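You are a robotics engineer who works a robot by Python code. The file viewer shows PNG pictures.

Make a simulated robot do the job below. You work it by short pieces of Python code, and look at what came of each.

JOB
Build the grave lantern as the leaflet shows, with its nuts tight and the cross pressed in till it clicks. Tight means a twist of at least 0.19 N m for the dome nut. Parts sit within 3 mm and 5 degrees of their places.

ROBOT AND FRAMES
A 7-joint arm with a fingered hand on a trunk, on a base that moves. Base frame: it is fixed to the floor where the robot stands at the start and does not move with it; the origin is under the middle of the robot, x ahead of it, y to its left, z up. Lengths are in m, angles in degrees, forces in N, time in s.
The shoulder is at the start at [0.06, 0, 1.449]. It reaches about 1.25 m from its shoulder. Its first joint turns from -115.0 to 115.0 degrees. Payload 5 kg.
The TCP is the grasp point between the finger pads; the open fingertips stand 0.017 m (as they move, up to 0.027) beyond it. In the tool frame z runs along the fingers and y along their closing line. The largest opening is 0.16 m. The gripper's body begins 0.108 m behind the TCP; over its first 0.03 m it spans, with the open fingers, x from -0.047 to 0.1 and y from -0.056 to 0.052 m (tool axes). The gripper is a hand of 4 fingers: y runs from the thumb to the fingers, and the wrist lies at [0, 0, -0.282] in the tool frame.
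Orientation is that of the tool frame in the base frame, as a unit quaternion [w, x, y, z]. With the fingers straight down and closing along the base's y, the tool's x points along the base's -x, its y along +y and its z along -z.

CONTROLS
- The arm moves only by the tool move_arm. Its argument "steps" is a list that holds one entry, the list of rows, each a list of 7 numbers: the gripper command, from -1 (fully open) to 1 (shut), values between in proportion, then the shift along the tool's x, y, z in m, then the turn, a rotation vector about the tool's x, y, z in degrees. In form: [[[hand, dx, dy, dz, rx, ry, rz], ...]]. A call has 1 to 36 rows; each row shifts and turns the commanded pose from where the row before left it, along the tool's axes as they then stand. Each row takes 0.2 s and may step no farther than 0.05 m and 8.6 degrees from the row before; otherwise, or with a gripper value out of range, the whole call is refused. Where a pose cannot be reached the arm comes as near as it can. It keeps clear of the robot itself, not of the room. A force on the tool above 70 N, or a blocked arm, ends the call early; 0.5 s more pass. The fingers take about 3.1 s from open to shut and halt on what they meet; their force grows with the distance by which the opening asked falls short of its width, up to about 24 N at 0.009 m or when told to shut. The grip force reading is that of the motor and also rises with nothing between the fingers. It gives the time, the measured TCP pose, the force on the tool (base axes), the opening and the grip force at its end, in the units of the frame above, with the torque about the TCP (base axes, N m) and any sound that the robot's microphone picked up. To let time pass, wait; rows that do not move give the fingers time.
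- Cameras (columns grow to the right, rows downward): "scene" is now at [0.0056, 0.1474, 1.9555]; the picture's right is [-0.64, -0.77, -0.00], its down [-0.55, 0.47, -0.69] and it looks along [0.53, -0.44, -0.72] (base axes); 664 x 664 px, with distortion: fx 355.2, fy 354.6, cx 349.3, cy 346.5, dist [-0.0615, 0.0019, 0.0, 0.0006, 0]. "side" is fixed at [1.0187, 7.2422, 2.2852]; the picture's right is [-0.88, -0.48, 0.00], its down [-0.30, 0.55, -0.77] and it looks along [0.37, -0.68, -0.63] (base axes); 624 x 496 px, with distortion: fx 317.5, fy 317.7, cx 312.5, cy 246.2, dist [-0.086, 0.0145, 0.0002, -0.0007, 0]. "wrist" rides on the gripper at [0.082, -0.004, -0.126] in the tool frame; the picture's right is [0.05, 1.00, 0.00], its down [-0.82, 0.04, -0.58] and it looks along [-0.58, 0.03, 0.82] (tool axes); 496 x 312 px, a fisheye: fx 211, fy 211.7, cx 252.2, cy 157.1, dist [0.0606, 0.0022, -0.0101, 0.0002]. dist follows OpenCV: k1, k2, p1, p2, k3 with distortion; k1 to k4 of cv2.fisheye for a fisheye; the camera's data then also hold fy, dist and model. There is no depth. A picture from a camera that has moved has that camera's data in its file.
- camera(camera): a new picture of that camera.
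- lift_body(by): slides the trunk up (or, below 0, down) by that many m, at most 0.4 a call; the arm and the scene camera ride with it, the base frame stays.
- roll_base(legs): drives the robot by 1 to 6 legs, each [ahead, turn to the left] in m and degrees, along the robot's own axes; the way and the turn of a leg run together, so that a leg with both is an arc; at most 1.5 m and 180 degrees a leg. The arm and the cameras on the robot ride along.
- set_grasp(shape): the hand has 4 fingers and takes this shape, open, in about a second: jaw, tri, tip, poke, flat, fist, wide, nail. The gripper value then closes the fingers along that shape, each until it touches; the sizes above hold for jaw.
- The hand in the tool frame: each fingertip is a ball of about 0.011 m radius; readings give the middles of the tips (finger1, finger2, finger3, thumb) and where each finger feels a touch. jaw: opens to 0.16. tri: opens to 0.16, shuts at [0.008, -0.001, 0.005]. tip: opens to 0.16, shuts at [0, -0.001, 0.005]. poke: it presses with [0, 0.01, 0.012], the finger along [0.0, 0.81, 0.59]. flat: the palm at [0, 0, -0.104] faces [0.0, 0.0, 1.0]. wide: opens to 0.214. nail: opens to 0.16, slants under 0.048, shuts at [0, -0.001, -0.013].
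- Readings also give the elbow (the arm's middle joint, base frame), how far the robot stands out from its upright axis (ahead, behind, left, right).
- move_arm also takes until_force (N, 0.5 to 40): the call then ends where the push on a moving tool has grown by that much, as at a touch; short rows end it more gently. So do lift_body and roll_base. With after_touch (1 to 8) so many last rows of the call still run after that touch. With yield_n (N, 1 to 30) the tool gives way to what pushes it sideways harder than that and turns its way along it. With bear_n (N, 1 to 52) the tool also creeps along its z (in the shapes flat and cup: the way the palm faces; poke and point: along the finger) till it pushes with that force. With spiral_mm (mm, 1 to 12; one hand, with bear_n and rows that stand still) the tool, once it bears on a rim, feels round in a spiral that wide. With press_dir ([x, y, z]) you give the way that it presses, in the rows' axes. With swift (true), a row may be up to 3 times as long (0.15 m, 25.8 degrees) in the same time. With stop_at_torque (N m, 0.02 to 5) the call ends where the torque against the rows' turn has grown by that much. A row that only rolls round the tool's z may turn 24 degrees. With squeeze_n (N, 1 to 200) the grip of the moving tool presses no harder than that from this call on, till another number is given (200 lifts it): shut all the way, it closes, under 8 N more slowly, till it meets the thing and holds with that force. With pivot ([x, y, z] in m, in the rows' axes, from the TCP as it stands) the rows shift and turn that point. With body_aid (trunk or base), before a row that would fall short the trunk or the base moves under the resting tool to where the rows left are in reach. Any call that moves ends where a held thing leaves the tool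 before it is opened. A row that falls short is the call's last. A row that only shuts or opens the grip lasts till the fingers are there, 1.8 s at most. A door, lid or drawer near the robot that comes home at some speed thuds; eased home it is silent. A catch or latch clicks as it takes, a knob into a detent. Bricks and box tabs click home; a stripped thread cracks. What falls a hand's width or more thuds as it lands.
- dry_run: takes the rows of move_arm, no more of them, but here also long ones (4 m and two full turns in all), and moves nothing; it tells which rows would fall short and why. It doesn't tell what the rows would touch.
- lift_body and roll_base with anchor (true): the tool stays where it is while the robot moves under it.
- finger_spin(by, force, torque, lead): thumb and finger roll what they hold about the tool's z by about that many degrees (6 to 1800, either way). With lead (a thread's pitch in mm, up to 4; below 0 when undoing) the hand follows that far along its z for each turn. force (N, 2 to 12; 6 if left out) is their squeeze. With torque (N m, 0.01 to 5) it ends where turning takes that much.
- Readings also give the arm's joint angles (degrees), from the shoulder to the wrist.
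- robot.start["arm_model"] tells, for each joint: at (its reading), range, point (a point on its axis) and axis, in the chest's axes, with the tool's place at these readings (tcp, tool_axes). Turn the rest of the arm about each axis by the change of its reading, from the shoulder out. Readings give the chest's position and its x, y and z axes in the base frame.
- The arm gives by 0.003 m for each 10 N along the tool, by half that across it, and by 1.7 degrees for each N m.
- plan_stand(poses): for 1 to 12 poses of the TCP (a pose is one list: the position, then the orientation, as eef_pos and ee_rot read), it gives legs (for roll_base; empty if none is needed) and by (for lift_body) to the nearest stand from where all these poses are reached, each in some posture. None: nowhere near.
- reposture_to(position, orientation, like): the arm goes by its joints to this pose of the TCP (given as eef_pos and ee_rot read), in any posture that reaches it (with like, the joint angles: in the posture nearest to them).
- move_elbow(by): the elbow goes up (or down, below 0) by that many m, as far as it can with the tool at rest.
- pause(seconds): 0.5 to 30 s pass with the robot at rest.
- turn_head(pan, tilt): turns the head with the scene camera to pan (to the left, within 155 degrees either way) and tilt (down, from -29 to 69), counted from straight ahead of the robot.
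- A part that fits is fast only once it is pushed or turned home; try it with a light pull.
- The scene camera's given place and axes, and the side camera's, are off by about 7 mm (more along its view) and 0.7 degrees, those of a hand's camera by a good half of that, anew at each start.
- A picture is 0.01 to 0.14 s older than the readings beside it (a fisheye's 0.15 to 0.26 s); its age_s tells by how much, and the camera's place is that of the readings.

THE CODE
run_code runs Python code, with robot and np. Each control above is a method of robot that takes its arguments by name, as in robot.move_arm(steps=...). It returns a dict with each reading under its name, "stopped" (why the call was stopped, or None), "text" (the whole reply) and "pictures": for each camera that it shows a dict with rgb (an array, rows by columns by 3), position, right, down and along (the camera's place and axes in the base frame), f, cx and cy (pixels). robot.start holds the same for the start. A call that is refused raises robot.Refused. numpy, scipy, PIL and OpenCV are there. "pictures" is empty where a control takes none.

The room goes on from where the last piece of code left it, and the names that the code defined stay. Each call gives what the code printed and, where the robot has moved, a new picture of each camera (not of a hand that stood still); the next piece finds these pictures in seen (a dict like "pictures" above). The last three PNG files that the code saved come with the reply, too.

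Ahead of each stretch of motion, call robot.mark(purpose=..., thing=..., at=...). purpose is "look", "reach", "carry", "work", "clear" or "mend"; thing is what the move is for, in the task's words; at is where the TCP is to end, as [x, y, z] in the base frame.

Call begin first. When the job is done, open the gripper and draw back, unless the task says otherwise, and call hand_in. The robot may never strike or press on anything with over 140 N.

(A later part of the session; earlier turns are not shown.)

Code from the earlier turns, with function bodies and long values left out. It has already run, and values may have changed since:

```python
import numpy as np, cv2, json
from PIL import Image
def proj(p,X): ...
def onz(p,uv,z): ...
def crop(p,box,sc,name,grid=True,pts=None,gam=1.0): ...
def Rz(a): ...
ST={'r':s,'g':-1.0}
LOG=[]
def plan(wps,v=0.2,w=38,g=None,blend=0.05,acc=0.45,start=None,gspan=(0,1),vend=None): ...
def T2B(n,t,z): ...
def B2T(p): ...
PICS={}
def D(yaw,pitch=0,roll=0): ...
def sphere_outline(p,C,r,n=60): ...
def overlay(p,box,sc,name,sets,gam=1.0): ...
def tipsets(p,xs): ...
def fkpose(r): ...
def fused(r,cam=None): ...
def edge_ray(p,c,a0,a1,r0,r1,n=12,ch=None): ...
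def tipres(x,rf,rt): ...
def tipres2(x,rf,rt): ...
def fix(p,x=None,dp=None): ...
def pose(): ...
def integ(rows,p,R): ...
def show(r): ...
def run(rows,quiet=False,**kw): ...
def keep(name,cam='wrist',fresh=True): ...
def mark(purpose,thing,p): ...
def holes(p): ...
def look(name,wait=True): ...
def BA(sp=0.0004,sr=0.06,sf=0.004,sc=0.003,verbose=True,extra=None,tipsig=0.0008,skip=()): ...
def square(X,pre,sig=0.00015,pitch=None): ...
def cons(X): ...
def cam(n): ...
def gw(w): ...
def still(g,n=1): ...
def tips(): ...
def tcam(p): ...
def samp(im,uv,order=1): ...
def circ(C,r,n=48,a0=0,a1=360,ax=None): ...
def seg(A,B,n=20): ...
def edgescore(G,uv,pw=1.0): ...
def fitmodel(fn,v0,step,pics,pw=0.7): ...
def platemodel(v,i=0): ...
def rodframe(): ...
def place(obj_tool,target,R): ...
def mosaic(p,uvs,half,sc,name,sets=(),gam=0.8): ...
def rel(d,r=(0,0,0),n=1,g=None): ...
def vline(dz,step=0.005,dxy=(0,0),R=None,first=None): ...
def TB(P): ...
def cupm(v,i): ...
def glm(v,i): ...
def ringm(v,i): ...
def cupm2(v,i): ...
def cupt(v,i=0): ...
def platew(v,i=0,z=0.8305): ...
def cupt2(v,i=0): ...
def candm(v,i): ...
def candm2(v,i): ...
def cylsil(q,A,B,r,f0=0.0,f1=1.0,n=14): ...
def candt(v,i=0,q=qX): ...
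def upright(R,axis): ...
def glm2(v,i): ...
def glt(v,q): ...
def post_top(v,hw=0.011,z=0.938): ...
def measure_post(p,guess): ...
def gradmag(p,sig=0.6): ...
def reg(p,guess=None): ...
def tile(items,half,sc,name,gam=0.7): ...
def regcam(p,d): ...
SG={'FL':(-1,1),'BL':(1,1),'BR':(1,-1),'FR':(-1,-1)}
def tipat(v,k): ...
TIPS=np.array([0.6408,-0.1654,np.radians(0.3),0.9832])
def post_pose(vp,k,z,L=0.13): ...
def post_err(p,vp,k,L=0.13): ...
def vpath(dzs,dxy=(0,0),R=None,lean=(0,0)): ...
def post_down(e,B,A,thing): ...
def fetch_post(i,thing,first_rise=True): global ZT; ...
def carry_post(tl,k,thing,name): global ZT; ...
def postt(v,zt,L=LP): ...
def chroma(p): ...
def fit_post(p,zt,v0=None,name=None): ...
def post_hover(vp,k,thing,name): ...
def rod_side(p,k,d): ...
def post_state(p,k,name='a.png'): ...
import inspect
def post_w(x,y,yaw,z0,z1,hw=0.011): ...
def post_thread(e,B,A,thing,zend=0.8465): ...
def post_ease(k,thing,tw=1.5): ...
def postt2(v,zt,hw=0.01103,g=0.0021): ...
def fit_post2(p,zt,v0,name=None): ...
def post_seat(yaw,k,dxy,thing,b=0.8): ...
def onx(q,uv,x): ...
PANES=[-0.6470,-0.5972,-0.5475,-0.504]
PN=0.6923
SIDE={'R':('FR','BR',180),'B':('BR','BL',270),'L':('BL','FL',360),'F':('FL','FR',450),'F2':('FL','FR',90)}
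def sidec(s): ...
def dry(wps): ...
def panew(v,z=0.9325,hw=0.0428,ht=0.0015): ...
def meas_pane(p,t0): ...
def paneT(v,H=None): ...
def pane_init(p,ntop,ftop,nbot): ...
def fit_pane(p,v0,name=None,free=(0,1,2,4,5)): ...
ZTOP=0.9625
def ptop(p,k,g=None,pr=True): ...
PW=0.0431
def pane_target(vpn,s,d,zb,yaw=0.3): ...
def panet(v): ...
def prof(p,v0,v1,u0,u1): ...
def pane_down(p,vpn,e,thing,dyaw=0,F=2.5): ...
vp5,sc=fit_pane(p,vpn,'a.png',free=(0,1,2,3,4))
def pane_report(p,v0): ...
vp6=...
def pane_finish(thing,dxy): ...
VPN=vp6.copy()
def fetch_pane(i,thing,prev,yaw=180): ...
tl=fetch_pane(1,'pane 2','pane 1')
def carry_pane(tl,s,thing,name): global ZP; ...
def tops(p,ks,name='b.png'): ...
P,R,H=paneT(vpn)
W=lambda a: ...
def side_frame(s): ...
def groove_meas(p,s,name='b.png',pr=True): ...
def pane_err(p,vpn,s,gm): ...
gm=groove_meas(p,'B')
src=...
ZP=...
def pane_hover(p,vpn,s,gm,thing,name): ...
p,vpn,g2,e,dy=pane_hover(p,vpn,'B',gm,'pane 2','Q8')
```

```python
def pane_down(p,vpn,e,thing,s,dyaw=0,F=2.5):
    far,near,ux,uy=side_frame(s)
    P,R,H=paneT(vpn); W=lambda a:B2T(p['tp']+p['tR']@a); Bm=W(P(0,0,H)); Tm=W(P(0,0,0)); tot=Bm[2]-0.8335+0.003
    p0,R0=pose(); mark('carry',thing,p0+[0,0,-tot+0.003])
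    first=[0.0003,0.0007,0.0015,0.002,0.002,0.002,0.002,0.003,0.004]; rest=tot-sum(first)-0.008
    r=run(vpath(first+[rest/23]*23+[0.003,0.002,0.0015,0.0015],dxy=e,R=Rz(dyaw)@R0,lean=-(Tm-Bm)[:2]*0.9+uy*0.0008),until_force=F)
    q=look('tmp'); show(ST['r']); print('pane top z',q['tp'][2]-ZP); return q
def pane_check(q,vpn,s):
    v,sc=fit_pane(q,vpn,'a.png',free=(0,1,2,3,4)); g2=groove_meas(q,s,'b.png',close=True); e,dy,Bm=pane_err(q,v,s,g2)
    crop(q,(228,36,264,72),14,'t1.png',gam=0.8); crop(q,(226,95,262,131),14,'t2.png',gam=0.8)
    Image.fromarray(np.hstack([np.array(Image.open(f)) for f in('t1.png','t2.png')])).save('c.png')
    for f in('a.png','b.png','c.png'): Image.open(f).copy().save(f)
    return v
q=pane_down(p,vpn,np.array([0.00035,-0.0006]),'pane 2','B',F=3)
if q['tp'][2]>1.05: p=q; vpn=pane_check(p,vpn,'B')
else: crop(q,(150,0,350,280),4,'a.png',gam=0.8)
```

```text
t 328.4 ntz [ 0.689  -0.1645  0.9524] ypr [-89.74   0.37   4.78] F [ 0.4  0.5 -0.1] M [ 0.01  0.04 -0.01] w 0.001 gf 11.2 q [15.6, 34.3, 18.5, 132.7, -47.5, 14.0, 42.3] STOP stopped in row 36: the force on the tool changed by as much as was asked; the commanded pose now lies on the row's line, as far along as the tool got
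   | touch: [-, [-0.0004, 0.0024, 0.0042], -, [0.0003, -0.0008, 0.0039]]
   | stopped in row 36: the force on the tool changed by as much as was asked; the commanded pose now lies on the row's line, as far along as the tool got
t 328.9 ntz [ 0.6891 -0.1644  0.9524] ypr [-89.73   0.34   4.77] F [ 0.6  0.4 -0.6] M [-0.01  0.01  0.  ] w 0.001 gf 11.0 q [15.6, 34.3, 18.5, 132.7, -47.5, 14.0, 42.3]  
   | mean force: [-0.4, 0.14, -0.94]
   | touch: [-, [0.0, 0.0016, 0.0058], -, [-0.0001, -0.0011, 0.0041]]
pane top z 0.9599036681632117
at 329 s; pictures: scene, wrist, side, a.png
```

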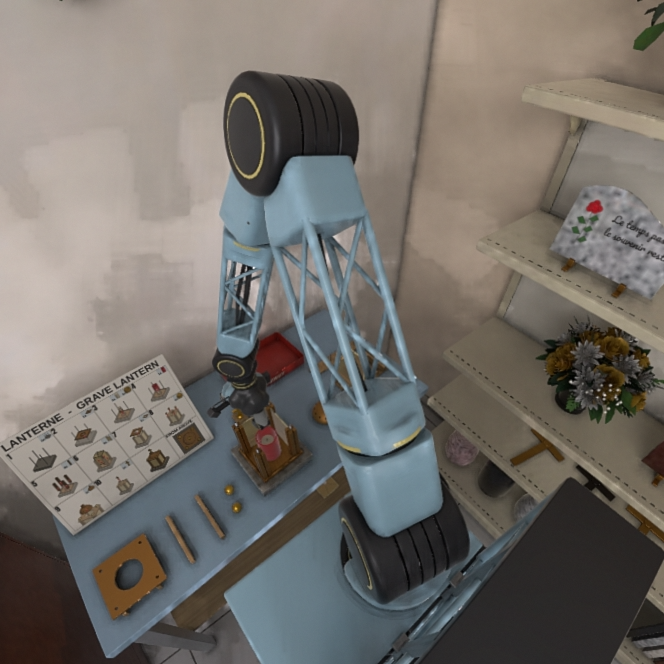

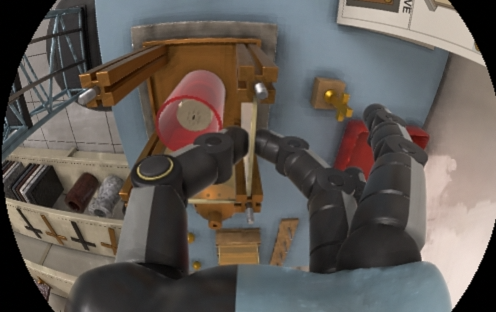

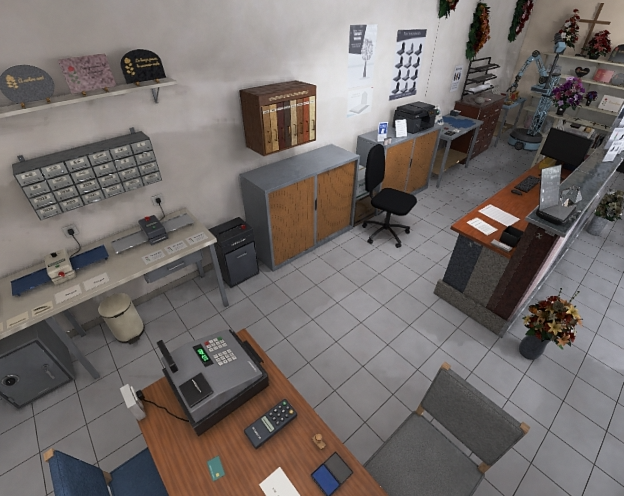

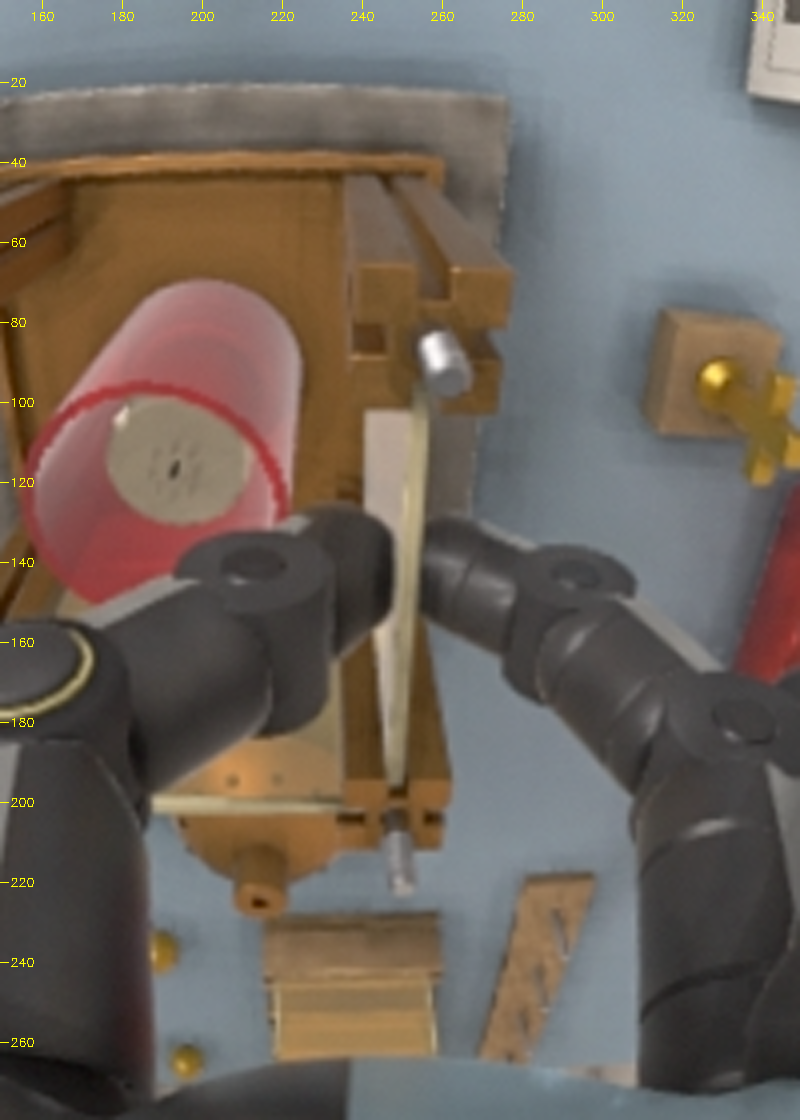

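```python
PICS['R2']=q; VPN=vpn.copy()
p0,R0=pose()
r=dry([(p0+[0,0,0.07],R0),(T2B(PN,-0.35,1.02),D(315)),(T2B(PN,-0.504,1.0),D(360)),(T2B(PN,-0.504,0.925),D(360)),(T2B(PN,-0.504,1.12),D(360)),(T2B(0.64,-0.115,1.12),D(360,0,4.5)),(T2B(0.64,-0.115,0.952),D(360,0,4.5))]); print(r['text'][:300])
if r['text'].startswith('every row'): tl=fetch_pane(3,'pane 3','pane 2',360)
```

```text
every row is in reach
fingertips at the last pose, as now bent (base frame): [[0.575, -0.204, 0.956], [0.578, -0.293, 0.947], [0.632, -0.222, 0.956], [0.572, -0.313, 0.948]]
t 330.5 ntz [ 0.689  -0.1644  0.9522] ypr [-89.73   0.36   4.75] F [0.2 0.6 0.2] M [-0.    0.01  0.02] w 0.0166 gf 0.1 q [15.5, 34.4, 18.4, 132.7, -47.5, 14.0, 42.3]  
   | mean force: [0.04, -0.01, 0.26]
t 334.9 ntz [ 0.6924 -0.5054  0.9601] ypr [ 0.07 -0.07  0.42] F [-0.1 -0.3 -0.3] M [-0.01  0.01 -0.02] w 0.0142 gf 0.0 q [70.9, 52.9, 49.5, 111.9, -58.3, 45.1, -79.7]  
pane t -0.5033 yaw 0.33 0.266
t 336.9 ntz [ 0.6924 -0.5032  0.9255] ypr [ 0.4  -0.05 -0.11] F [ 1.1 -0.5 -0.3] M [-0.03  0.06  0.01] w 0.0142 gf 0.1 q [68.8, 55.5, 46.7, 111.8, -62.6, 42.9, -76.7]  
pane t -0.5023 yaw 0.37 0.346
[ 0.0003  0.0005 -0.0072]
at 337 s; pictures: scene, wrist, side, b.png, a.png
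```

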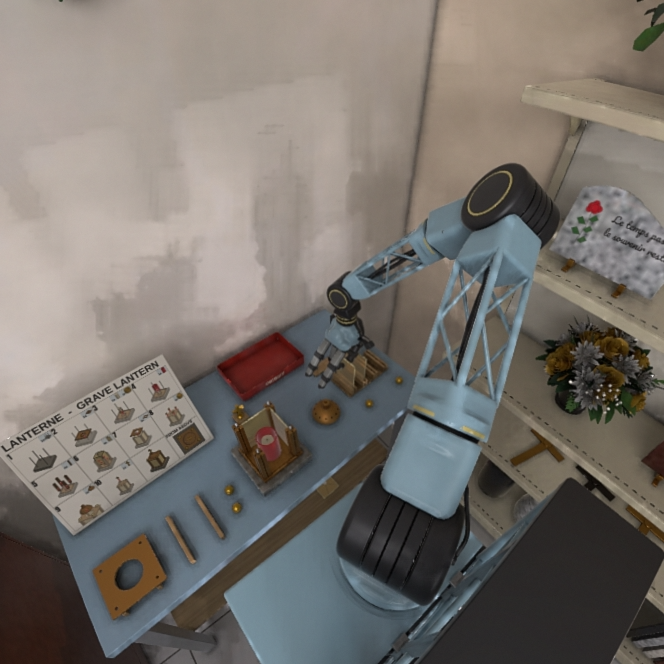

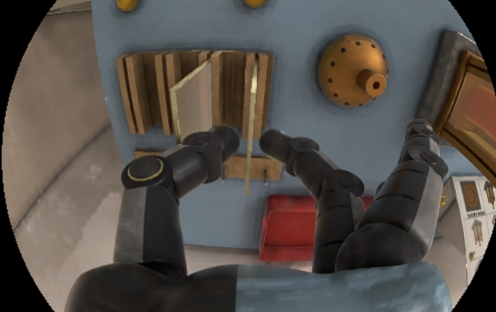

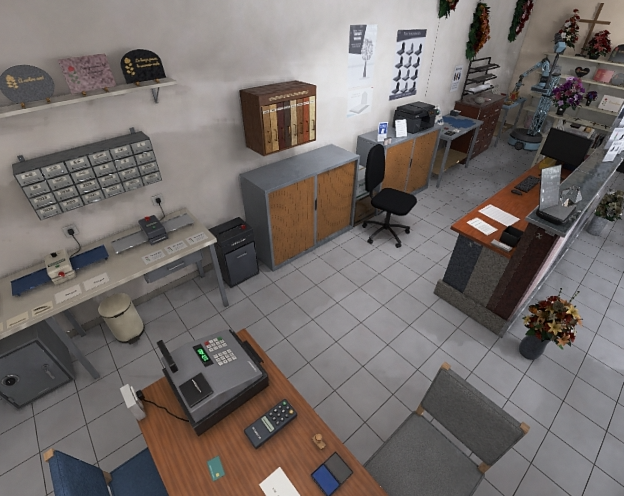

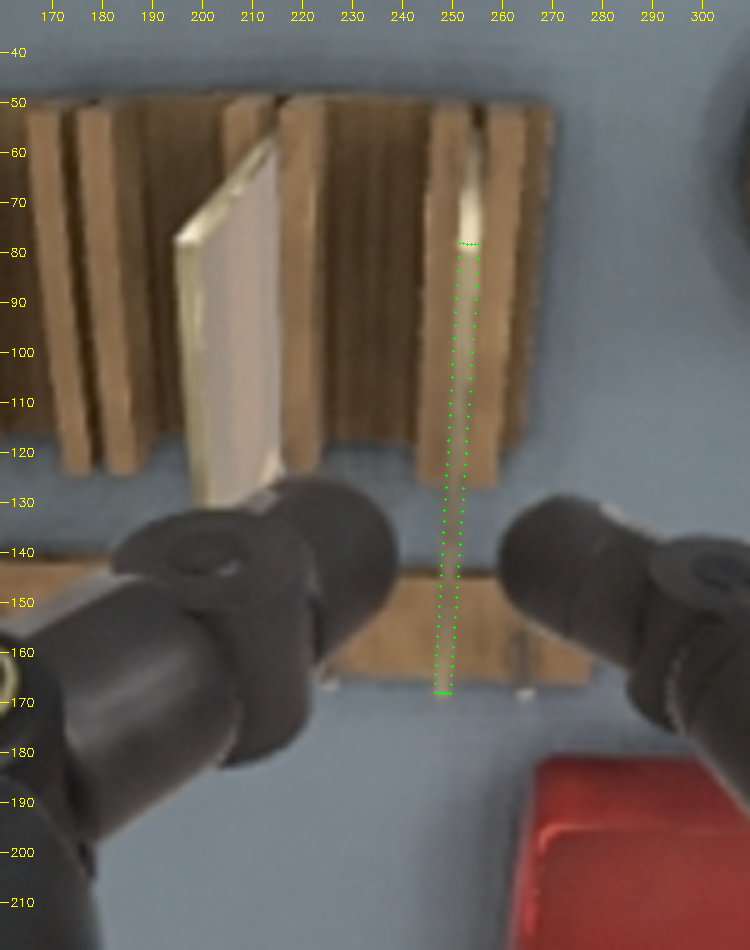

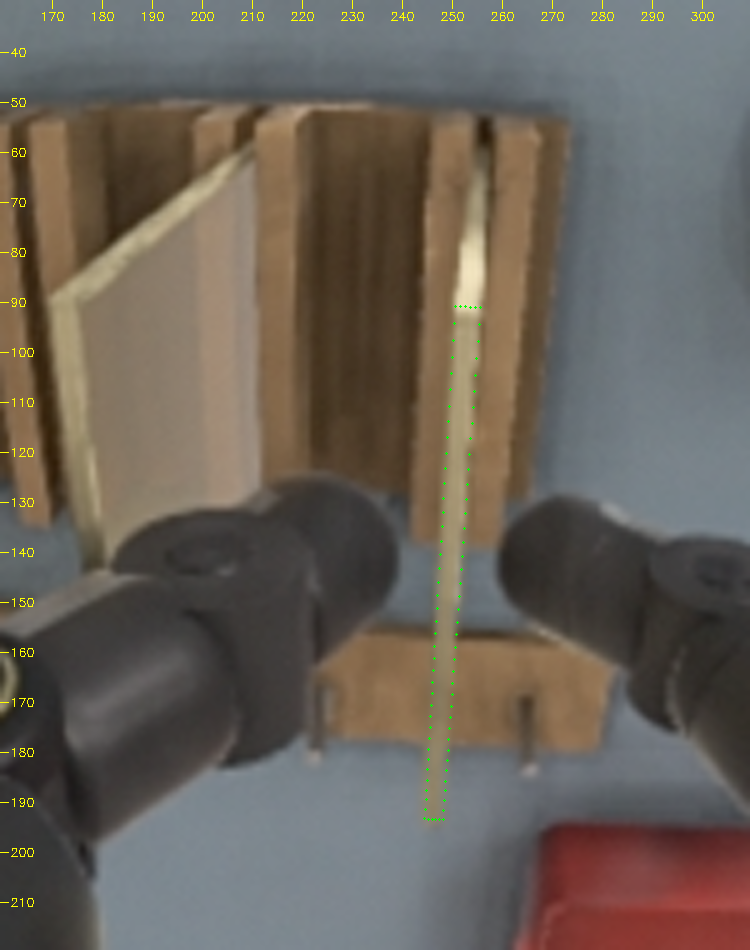

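```python
PICS['G3']=PICS['tmp']; c=fix(PICS['G3']); print('neighbour',B2T(onz(c,[(171.5,89)],0.9325)[0]))
for l in LOG[-6:]: print(B2T(l['elbow']),l['joint angles'])
print(B2T(ST['r']['chest position']))
```

```text
neighbour [ 0.6503 -0.5536  0.9325]
[ 0.5066 -0.2301  1.6628] [15.6, 34.3, 18.5, 132.7, -47.5, 14.0, 42.3]
[ 0.5066 -0.2301  1.6628] [15.5, 34.4, 18.4, 132.7, -47.5, 14.0, 42.3]
[ 0.3495 -0.5337  1.5555] [70.9, 52.9, 49.5, 111.9, -58.3, 45.1, -79.7]
[ 0.3495 -0.5337  1.5555] [70.9, 52.9, 49.5, 112.0, -58.4, 45.1, -79.6]
[ 0.3652 -0.5447  1.5351] [68.8, 55.5, 46.7, 111.8, -62.6, 42.9, -76.7]
[ 0.3652 -0.5447  1.5351] [68.8, 55.5, 46.7, 111.8, -62.6, 42.8, -76.7]
[ 0.1426 -0.1417  1.2731]
at 337 s; pictures: none, as the robot has not moved
```

```python
PANES[2]=-0.5533
p=carry_pane(tl,'L','pane 3','Q9')
vpn,sc=fit_pane(p,VPN,'a.png',free=(0,1,2,3,4))
gm=groove_meas(p,'L'); e,dyaw,Bm=pane_err(p,vpn,'L',gm); vs=tops(p,('FR','BR','FL'),'c.png')
```

```text
t 338.5 ntz [ 0.6926 -0.5029  0.9253] ypr [ 0.51 -0.09 -0.26] F [0.6 0.9 0.3] M [ 0.02 -0.   -0.01] w 0.0003 gf 10.9 q [68.8, 55.5, 46.7, 111.8, -62.6, 42.8, -76.7]  
   | mean force: [0.2, 0.13, -0.16]
   | touch: [-, [-0.0003, 0.002, 0.006], -, [0.0011, -0.0012, 0.0039]]
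t 343.1 ntz [ 0.6391 -0.1163  1.1128] ypr [0.15 0.19 4.59] F [-0.2  1.2  0.2] M [-0.01  0.01  0.01] w 0.0004 gf 10.6 q [56.8, 27.7, 70.8, 134.4, -34.7, 40.3, -53.9]  
   | touch: [-, [0.0002, 0.0017, 0.0048], -, [0.0005, -0.0005, 0.0026]]
pane [ -1.87   2.26   4.65   0.21   0.31 127.  ] near/far bottom [ 41.73  -7.8  119.21] [-44.47  -8.27 119.52] 0.497
nearm [0.05 0.27] 0.31
farm [-0.96  0.19] 0.309
err mm: near -1.13 far -0.46 along 0.08 dyaw 0.44 z 0.9937 0.9937 e [-0.08 -0.8 ]
FR [0.45 1.15] 3.0 0.299
BR [-0.84  3.17] -5.32 0.286
FL [-0.16 -1.28] -3.85 0.228
at 344 s; pictures: scene, wrist, side, a.png, b.png, c.png
```

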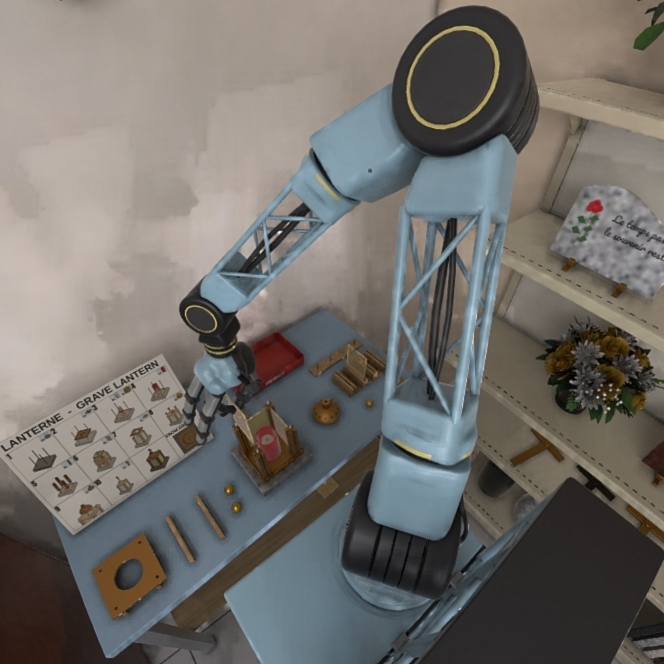

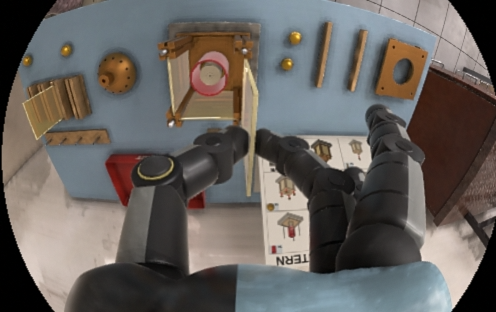

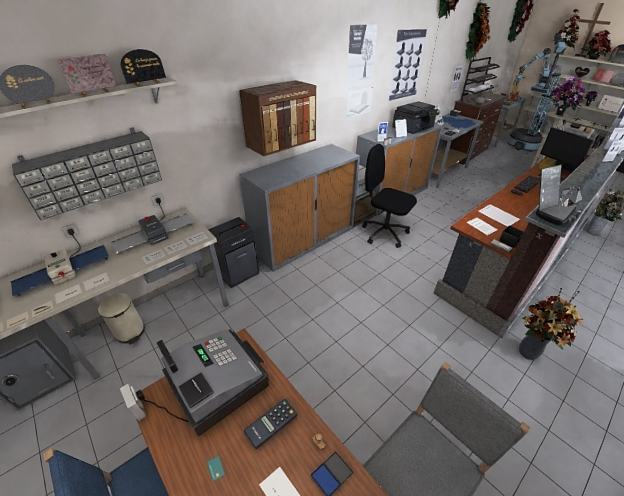

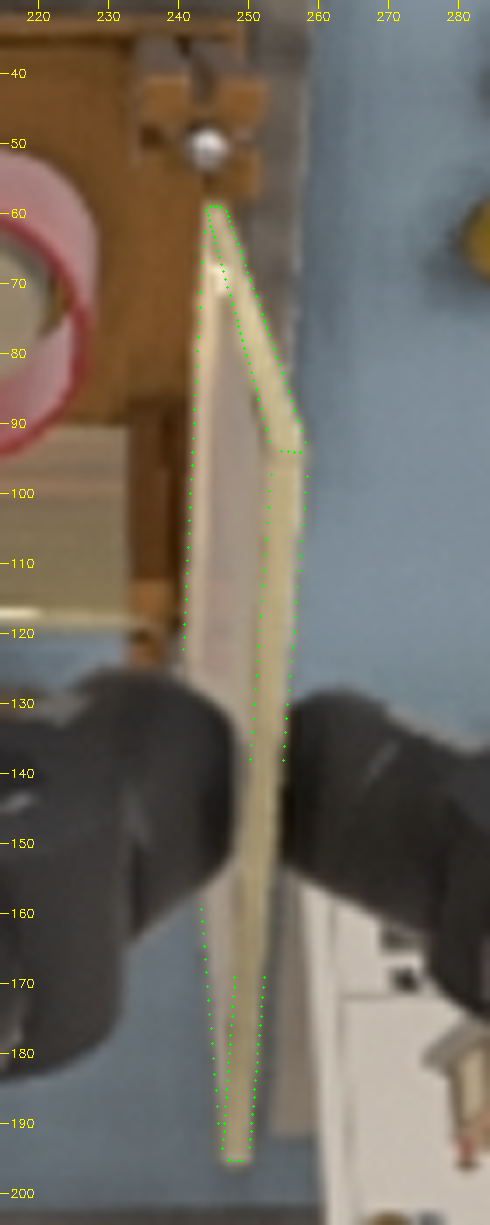

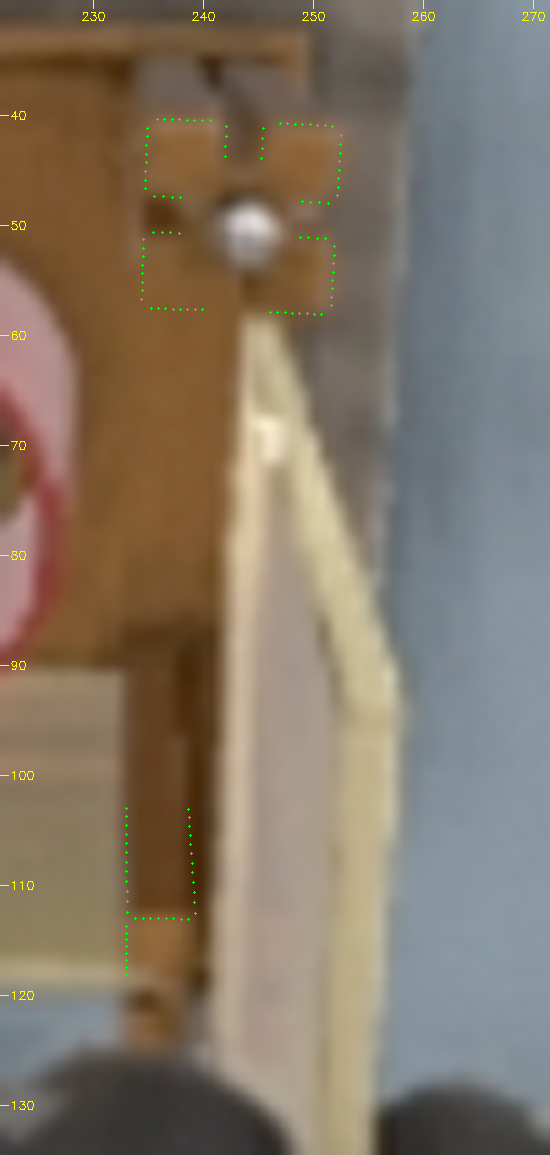

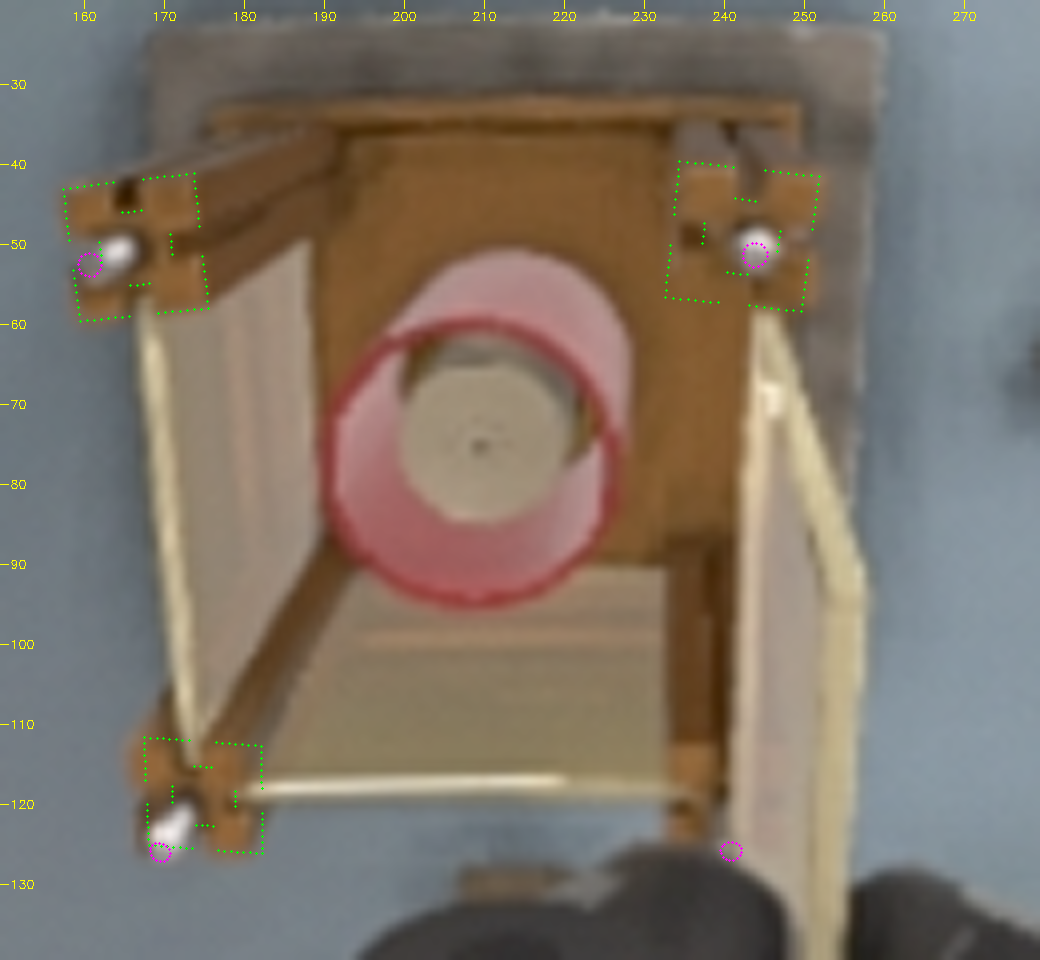

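```python
PICS['L1']=p
gm[0][0]-=0.0005; gm[1][0]-=0.0005
p,vpn,g2,e,dy=pane_hover(p,vpn,'L',gm,'pane 3','Q10')
```

```text
t 345.1 ntz [ 0.6398 -0.1175  1.0858] ypr [0.6  0.23 4.65] F [ 0.7 -0.7 -1.3] M [-0.01  0.02  0.02] w 0.0004 gf 11.0 q [53.3, 30.2, 66.5, 135.3, -39.5, 37.7, -50.9]  
   | touch: [-, [0.0, 0.001, 0.0045], -, [-0.0004, -0.0013, 0.0038]]
pane [ -1.86   2.28   4.66   0.18   0.3  127.  ] near/far bottom [ 41.67  -7.81 119.24] [-44.53  -8.27 119.49] 0.487
nearm [0.2  0.39] 0.35
farm [0.36 0.81] 0.316
err mm: near 1.69 far 2.1 along 0.37 dyaw 0.27 z 0.9657 0.9657 e [-0.38  1.89]
at 346 s; pictures: scene, wrist, side, a.png, b.png, c.png
```

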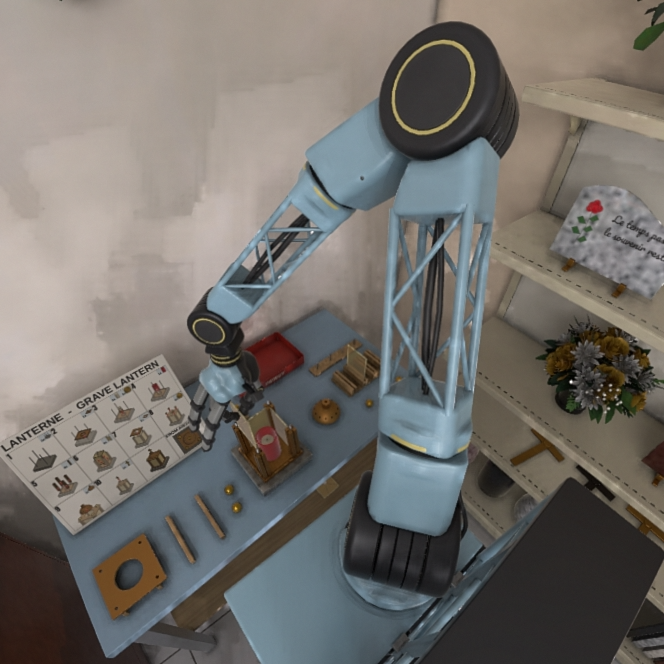

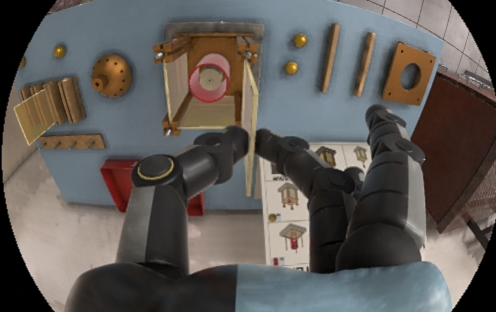

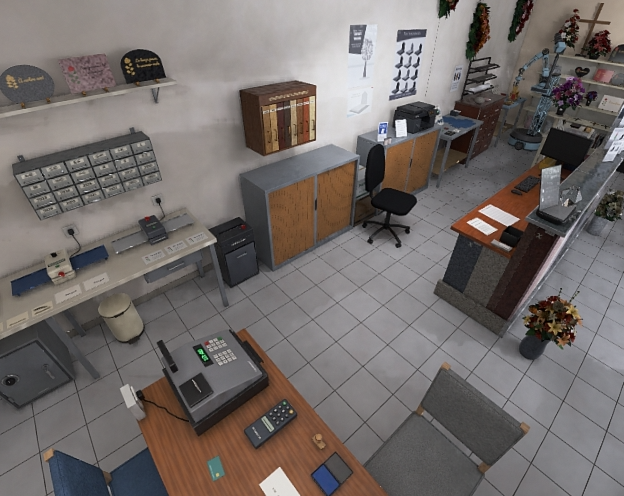

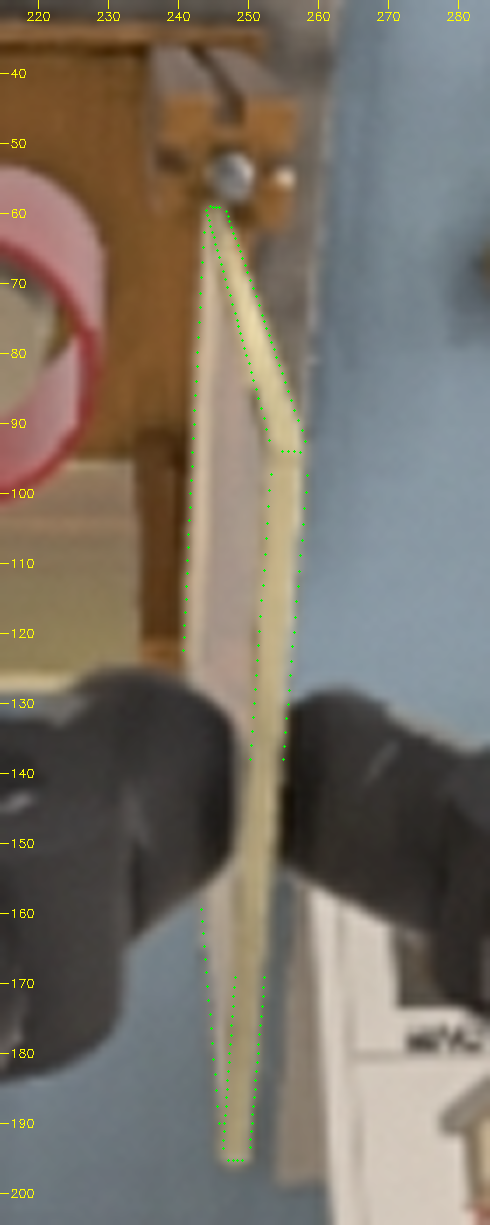

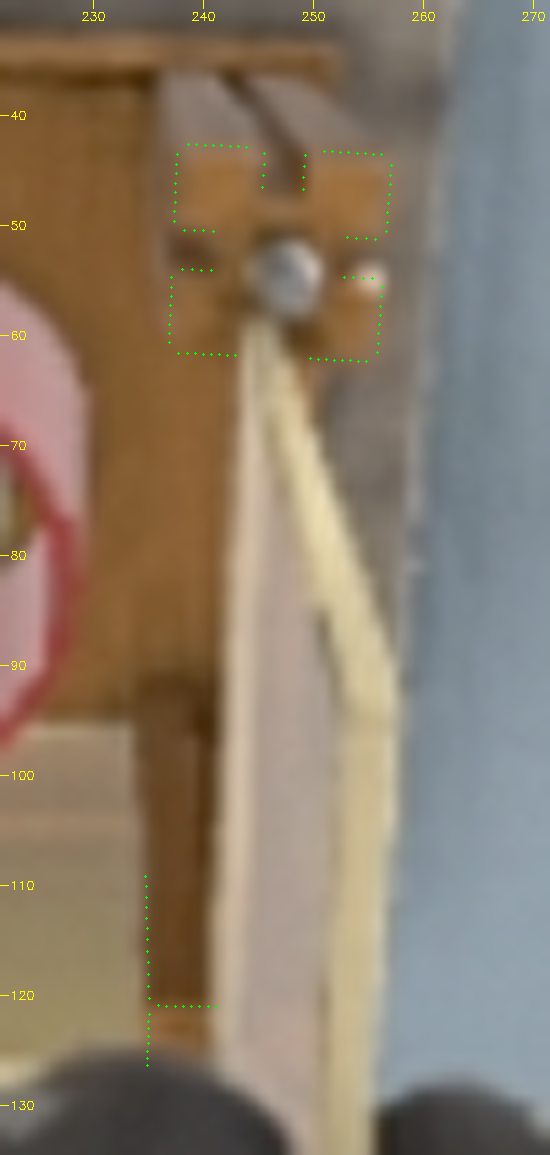

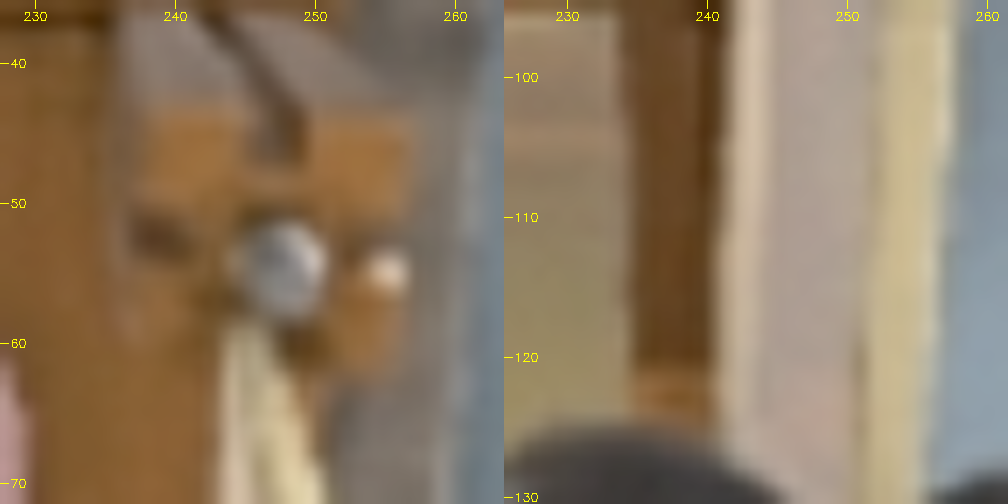

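```python
q=pane_down(p,vpn,np.array([0.0004,0.0012]),'pane 3','L',F=3)
if q['tp'][2]>1.05: p=q; vpn=pane_check(p,vpn,'L')
else: crop(q,(150,0,350,280),4,'a.png',gam=0.8)
```

```text
t 353.3 ntz [ 0.641  -0.116   0.9521] ypr [0.59 0.24 4.64] F [ 1.  -0.4  1.6] M [ 0.01 -0.03  0.  ] w 0.0005 gf 10.5 q [31.8, 39.5, 40.4, 136.3, -60.9, 22.7, -33.3] STOP stopped in row 36: the force on the tool changed by as much as was asked; the commanded pose now lies on the row's line, as far along as the tool got
   | touch: [-, [-0.0002, 0.0025, 0.0053], -, [-0.0001, -0.0014, 0.0048]]
   | stopped in row 36: the force on the tool changed by as much as was asked; the commanded pose now lies on the row's line, as far along as the tool got
t 353.8 ntz [ 0.6405 -0.1162  0.9522] ypr [0.55 0.23 4.64] F [ 0.1 -0.3  1.4] M [-0.02  0.03  0.  ] w 0.0002 gf 11.4 q [31.9, 39.5, 40.4, 136.3, -60.9, 22.7, -33.3]  
   | mean force: [0.24, -0.46, 1.1]
   | touch: [-, [0.0002, 0.0018, 0.0052], -, [0.0004, -0.0012, 0.0047]]
pane top z 0.9594368150966663
at 354 s; pictures: scene, wrist, side, a.png
```

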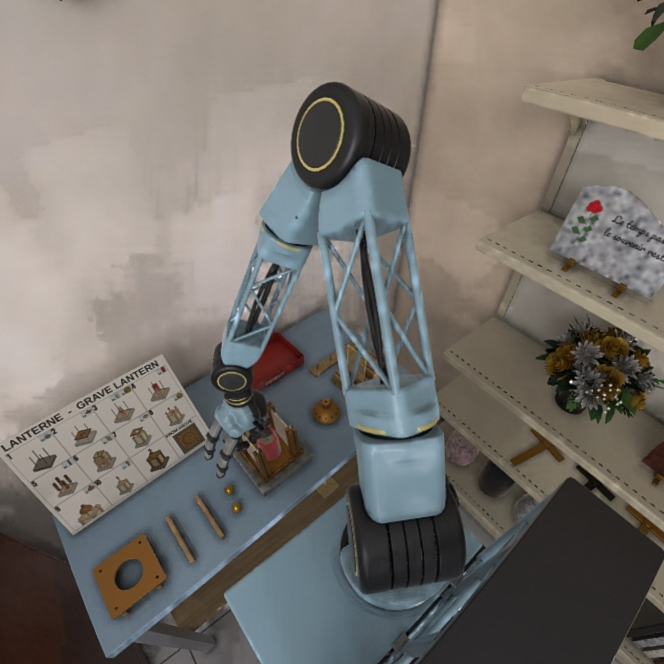

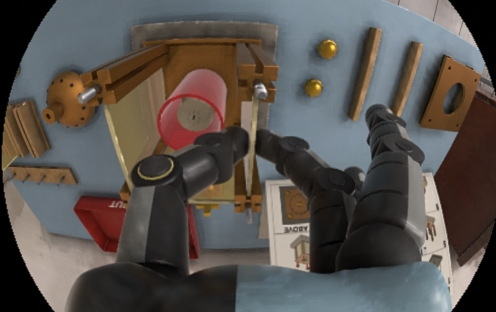

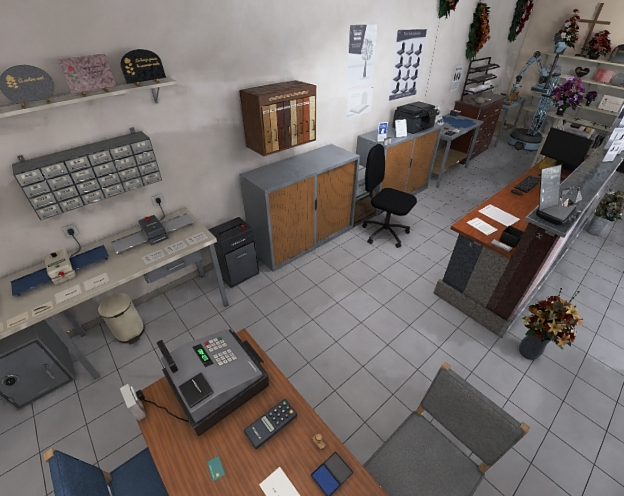

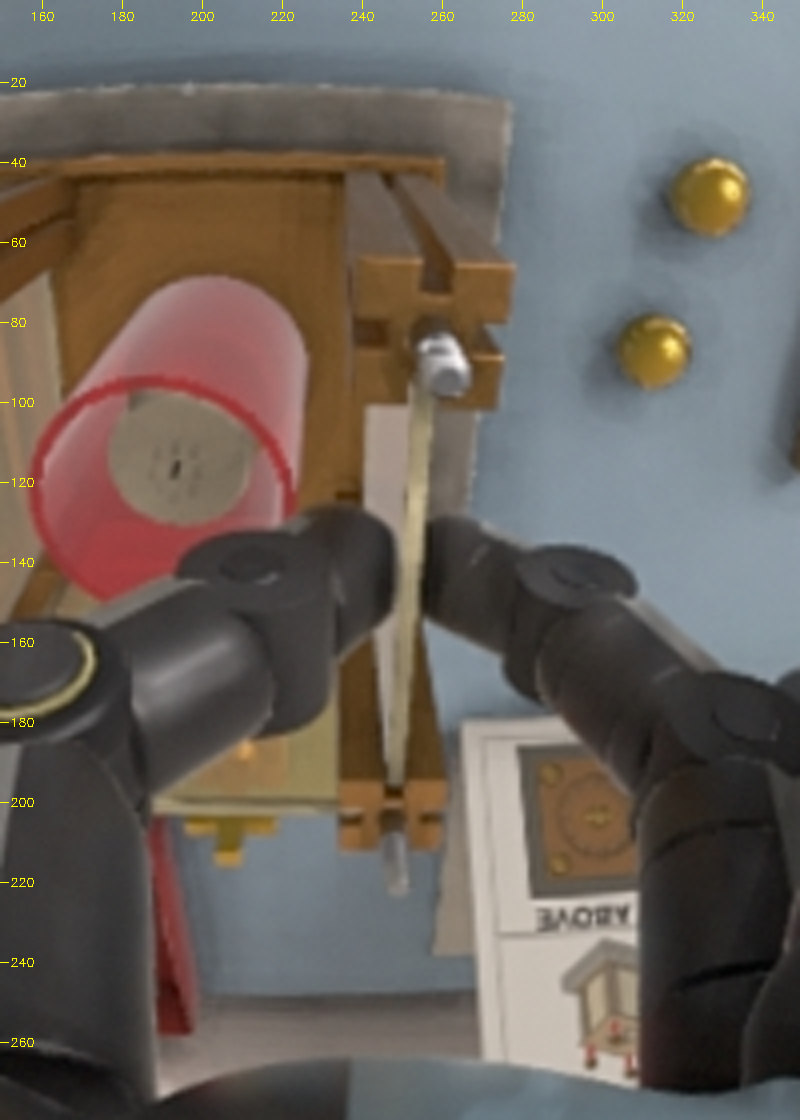

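```python
PICS['R3']=q; VPN=vpn.copy()
p0,R0=pose()
r=dry([(p0+[0,0,0.07],R0),(T2B(PN,-0.35,1.02),D(360)),(T2B(PN,-0.553,1.0),D(360)),(T2B(PN,-0.553,0.925),D(360)),(T2B(PN,-0.553,1.12),D(360)),(T2B(0.64,-0.35,1.12),D(405,0,2)),(T2B(0.59,-0.165,1.12),D(450,0,4.5)),(T2B(0.59,-0.165,1.03),D(450,0,4.5)),(T2B(0.59,-0.165,0.952),D(450,0,4.5))]); print(r['text'][:300])
if r['text'].startswith('every row'): tl=fetch_pane(2,'pane 4','pane 3',360); print(B2T(ST['r']['elbow']))
```

```text
every row is in reach
fingertips at the last pose, as now bent (base frame): [[0.41, -0.336, 0.955], [0.502, -0.333, 0.947], [0.43, -0.279, 0.955], [0.522, -0.339, 0.947]]
t 355.5 ntz [ 0.6407 -0.1161  0.9522] ypr [0.57 0.23 4.64] F [ 0.1 -0.7 -0.1] M [-0.01  0.05 -0.01] w 0.0175 gf 0.0 q [31.8, 39.5, 40.4, 136.3, -60.9, 22.7, -33.3]  
   | mean force: [-0.05, -0.03, 0.45]
t 359.5 ntz [ 0.6918 -0.5549  0.9599] ypr [0.35 0.19 0.26] F [ 0.4 -0.7  0.5] M [-0.   -0.05  0.03] w 0.0134 gf 0.1 q [70.7, 52.6, 45.7, 107.3, -53.4, 44.6, -88.3]  
pane t -0.5541 yaw 0.16 0.265
t 361.5 ntz [ 0.6925 -0.5536  0.9259] ypr [ 0.21 -0.12 -0.01] F [-0.2  0.  -0.1] M [-0.02 -0.02 -0.03] w 0.0134 gf 0.0 q [68.8, 55.2, 43.2, 106.8, -56.5, 42.7, -85.9]  
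pane t -0.553 yaw 0.21 0.361
[ 0.0005  0.     -0.0071]
[ 0.3664 -0.5415  1.5308]
at 362 s; pictures: scene, wrist, side, b.png, a.png
```

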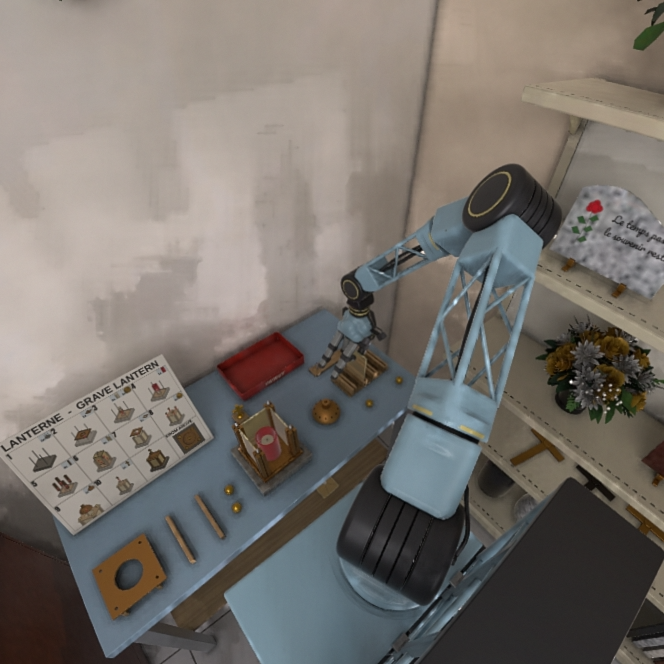

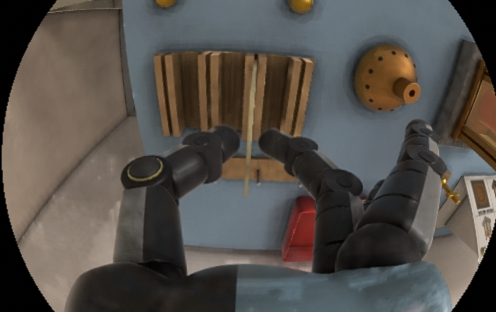

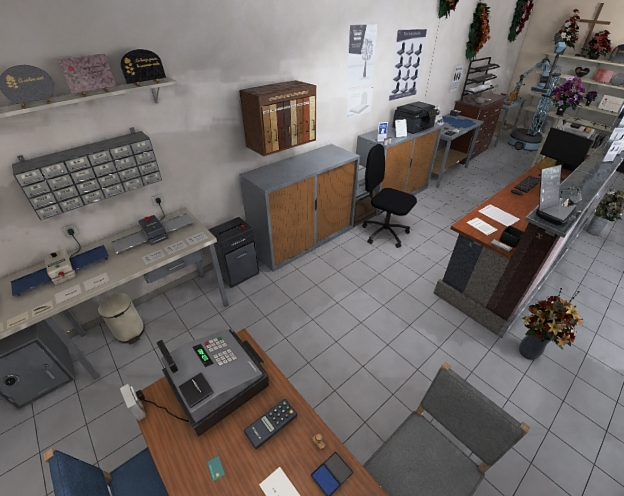

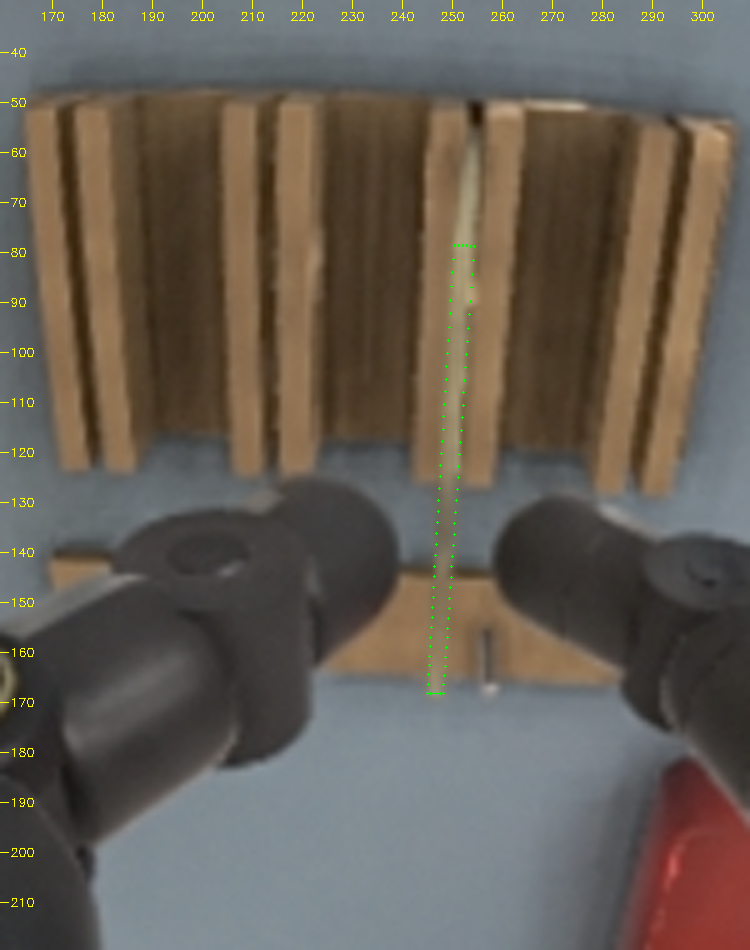

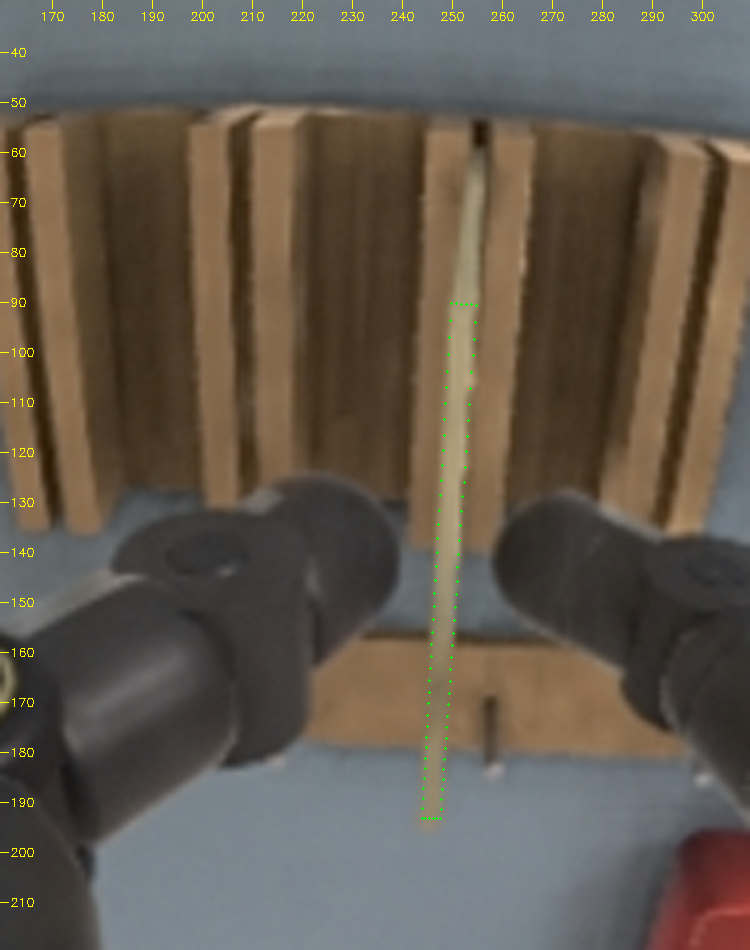

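```python
PICS['G4']=PICS['tmp']
p=carry_pane(tl,'F','pane 4','Q11'); print(B2T(ST['r']['elbow']))
vpn,sc=fit_pane(p,VPN,'a.png',free=(0,1,2,3,4))
gm=groove_meas(p,'F'); e,dyaw,Bm=pane_err(p,vpn,'F',gm); vs=tops(p,('FR','BR','BL'),'c.png')
```

```text
t 363.1 ntz [ 0.6928 -0.5529  0.9254] ypr [ 0.3  -0.32  0.02] F [ 0.7 -0.1  0.8] M [0.01 0.01 0.  ] w 0.0 gf 10.5 q [68.8, 55.3, 43.2, 106.8, -56.5, 42.7, -85.9]  
   | mean force: [0.0, -0.01, 0.36]
   | touch: [-, [0.0002, -0.0002, 0.007], -, [-0.0004, -0.0031, 0.0046]]
t 368.2 ntz [ 0.5924 -0.1672  1.1133] ypr [90.5   0.27  4.44] F [-0.1 -0.3 -0.8] M [ 0.03 -0.01 -0.04] w 0.0 gf 10.7 q [69.2, 39.8, 84.5, 137.6, -49.2, 55.1, -133.0]  
   | touch: [-, [0.0, -0.0003, 0.0061], -, [0.0001, -0.0029, 0.0052]]
[ 0.3427 -0.437   1.6555]
pane [ -3.53   2.4    6.4    0.97   2.73 127.  ] near/far bottom [ 41.99  -9.62 118.47] [-44.1 -13.8 119.7] 0.353
nearm [-2.02  0.91] 0.337
farm [-1.38  0.38] 0.318
err mm: near 3.12 far 6.35 along -1.24 dyaw 2.14 z 0.9942 0.9932 e [-4.74  1.22]
FR [0.77 2.16] -0.45 0.248
BR [-0.92  1.49] -2.21 0.286
BL [ 0.94 -0.22] -3.35 0.329
at 369 s; pictures: scene, wrist, side, a.png, b.png, c.png
```

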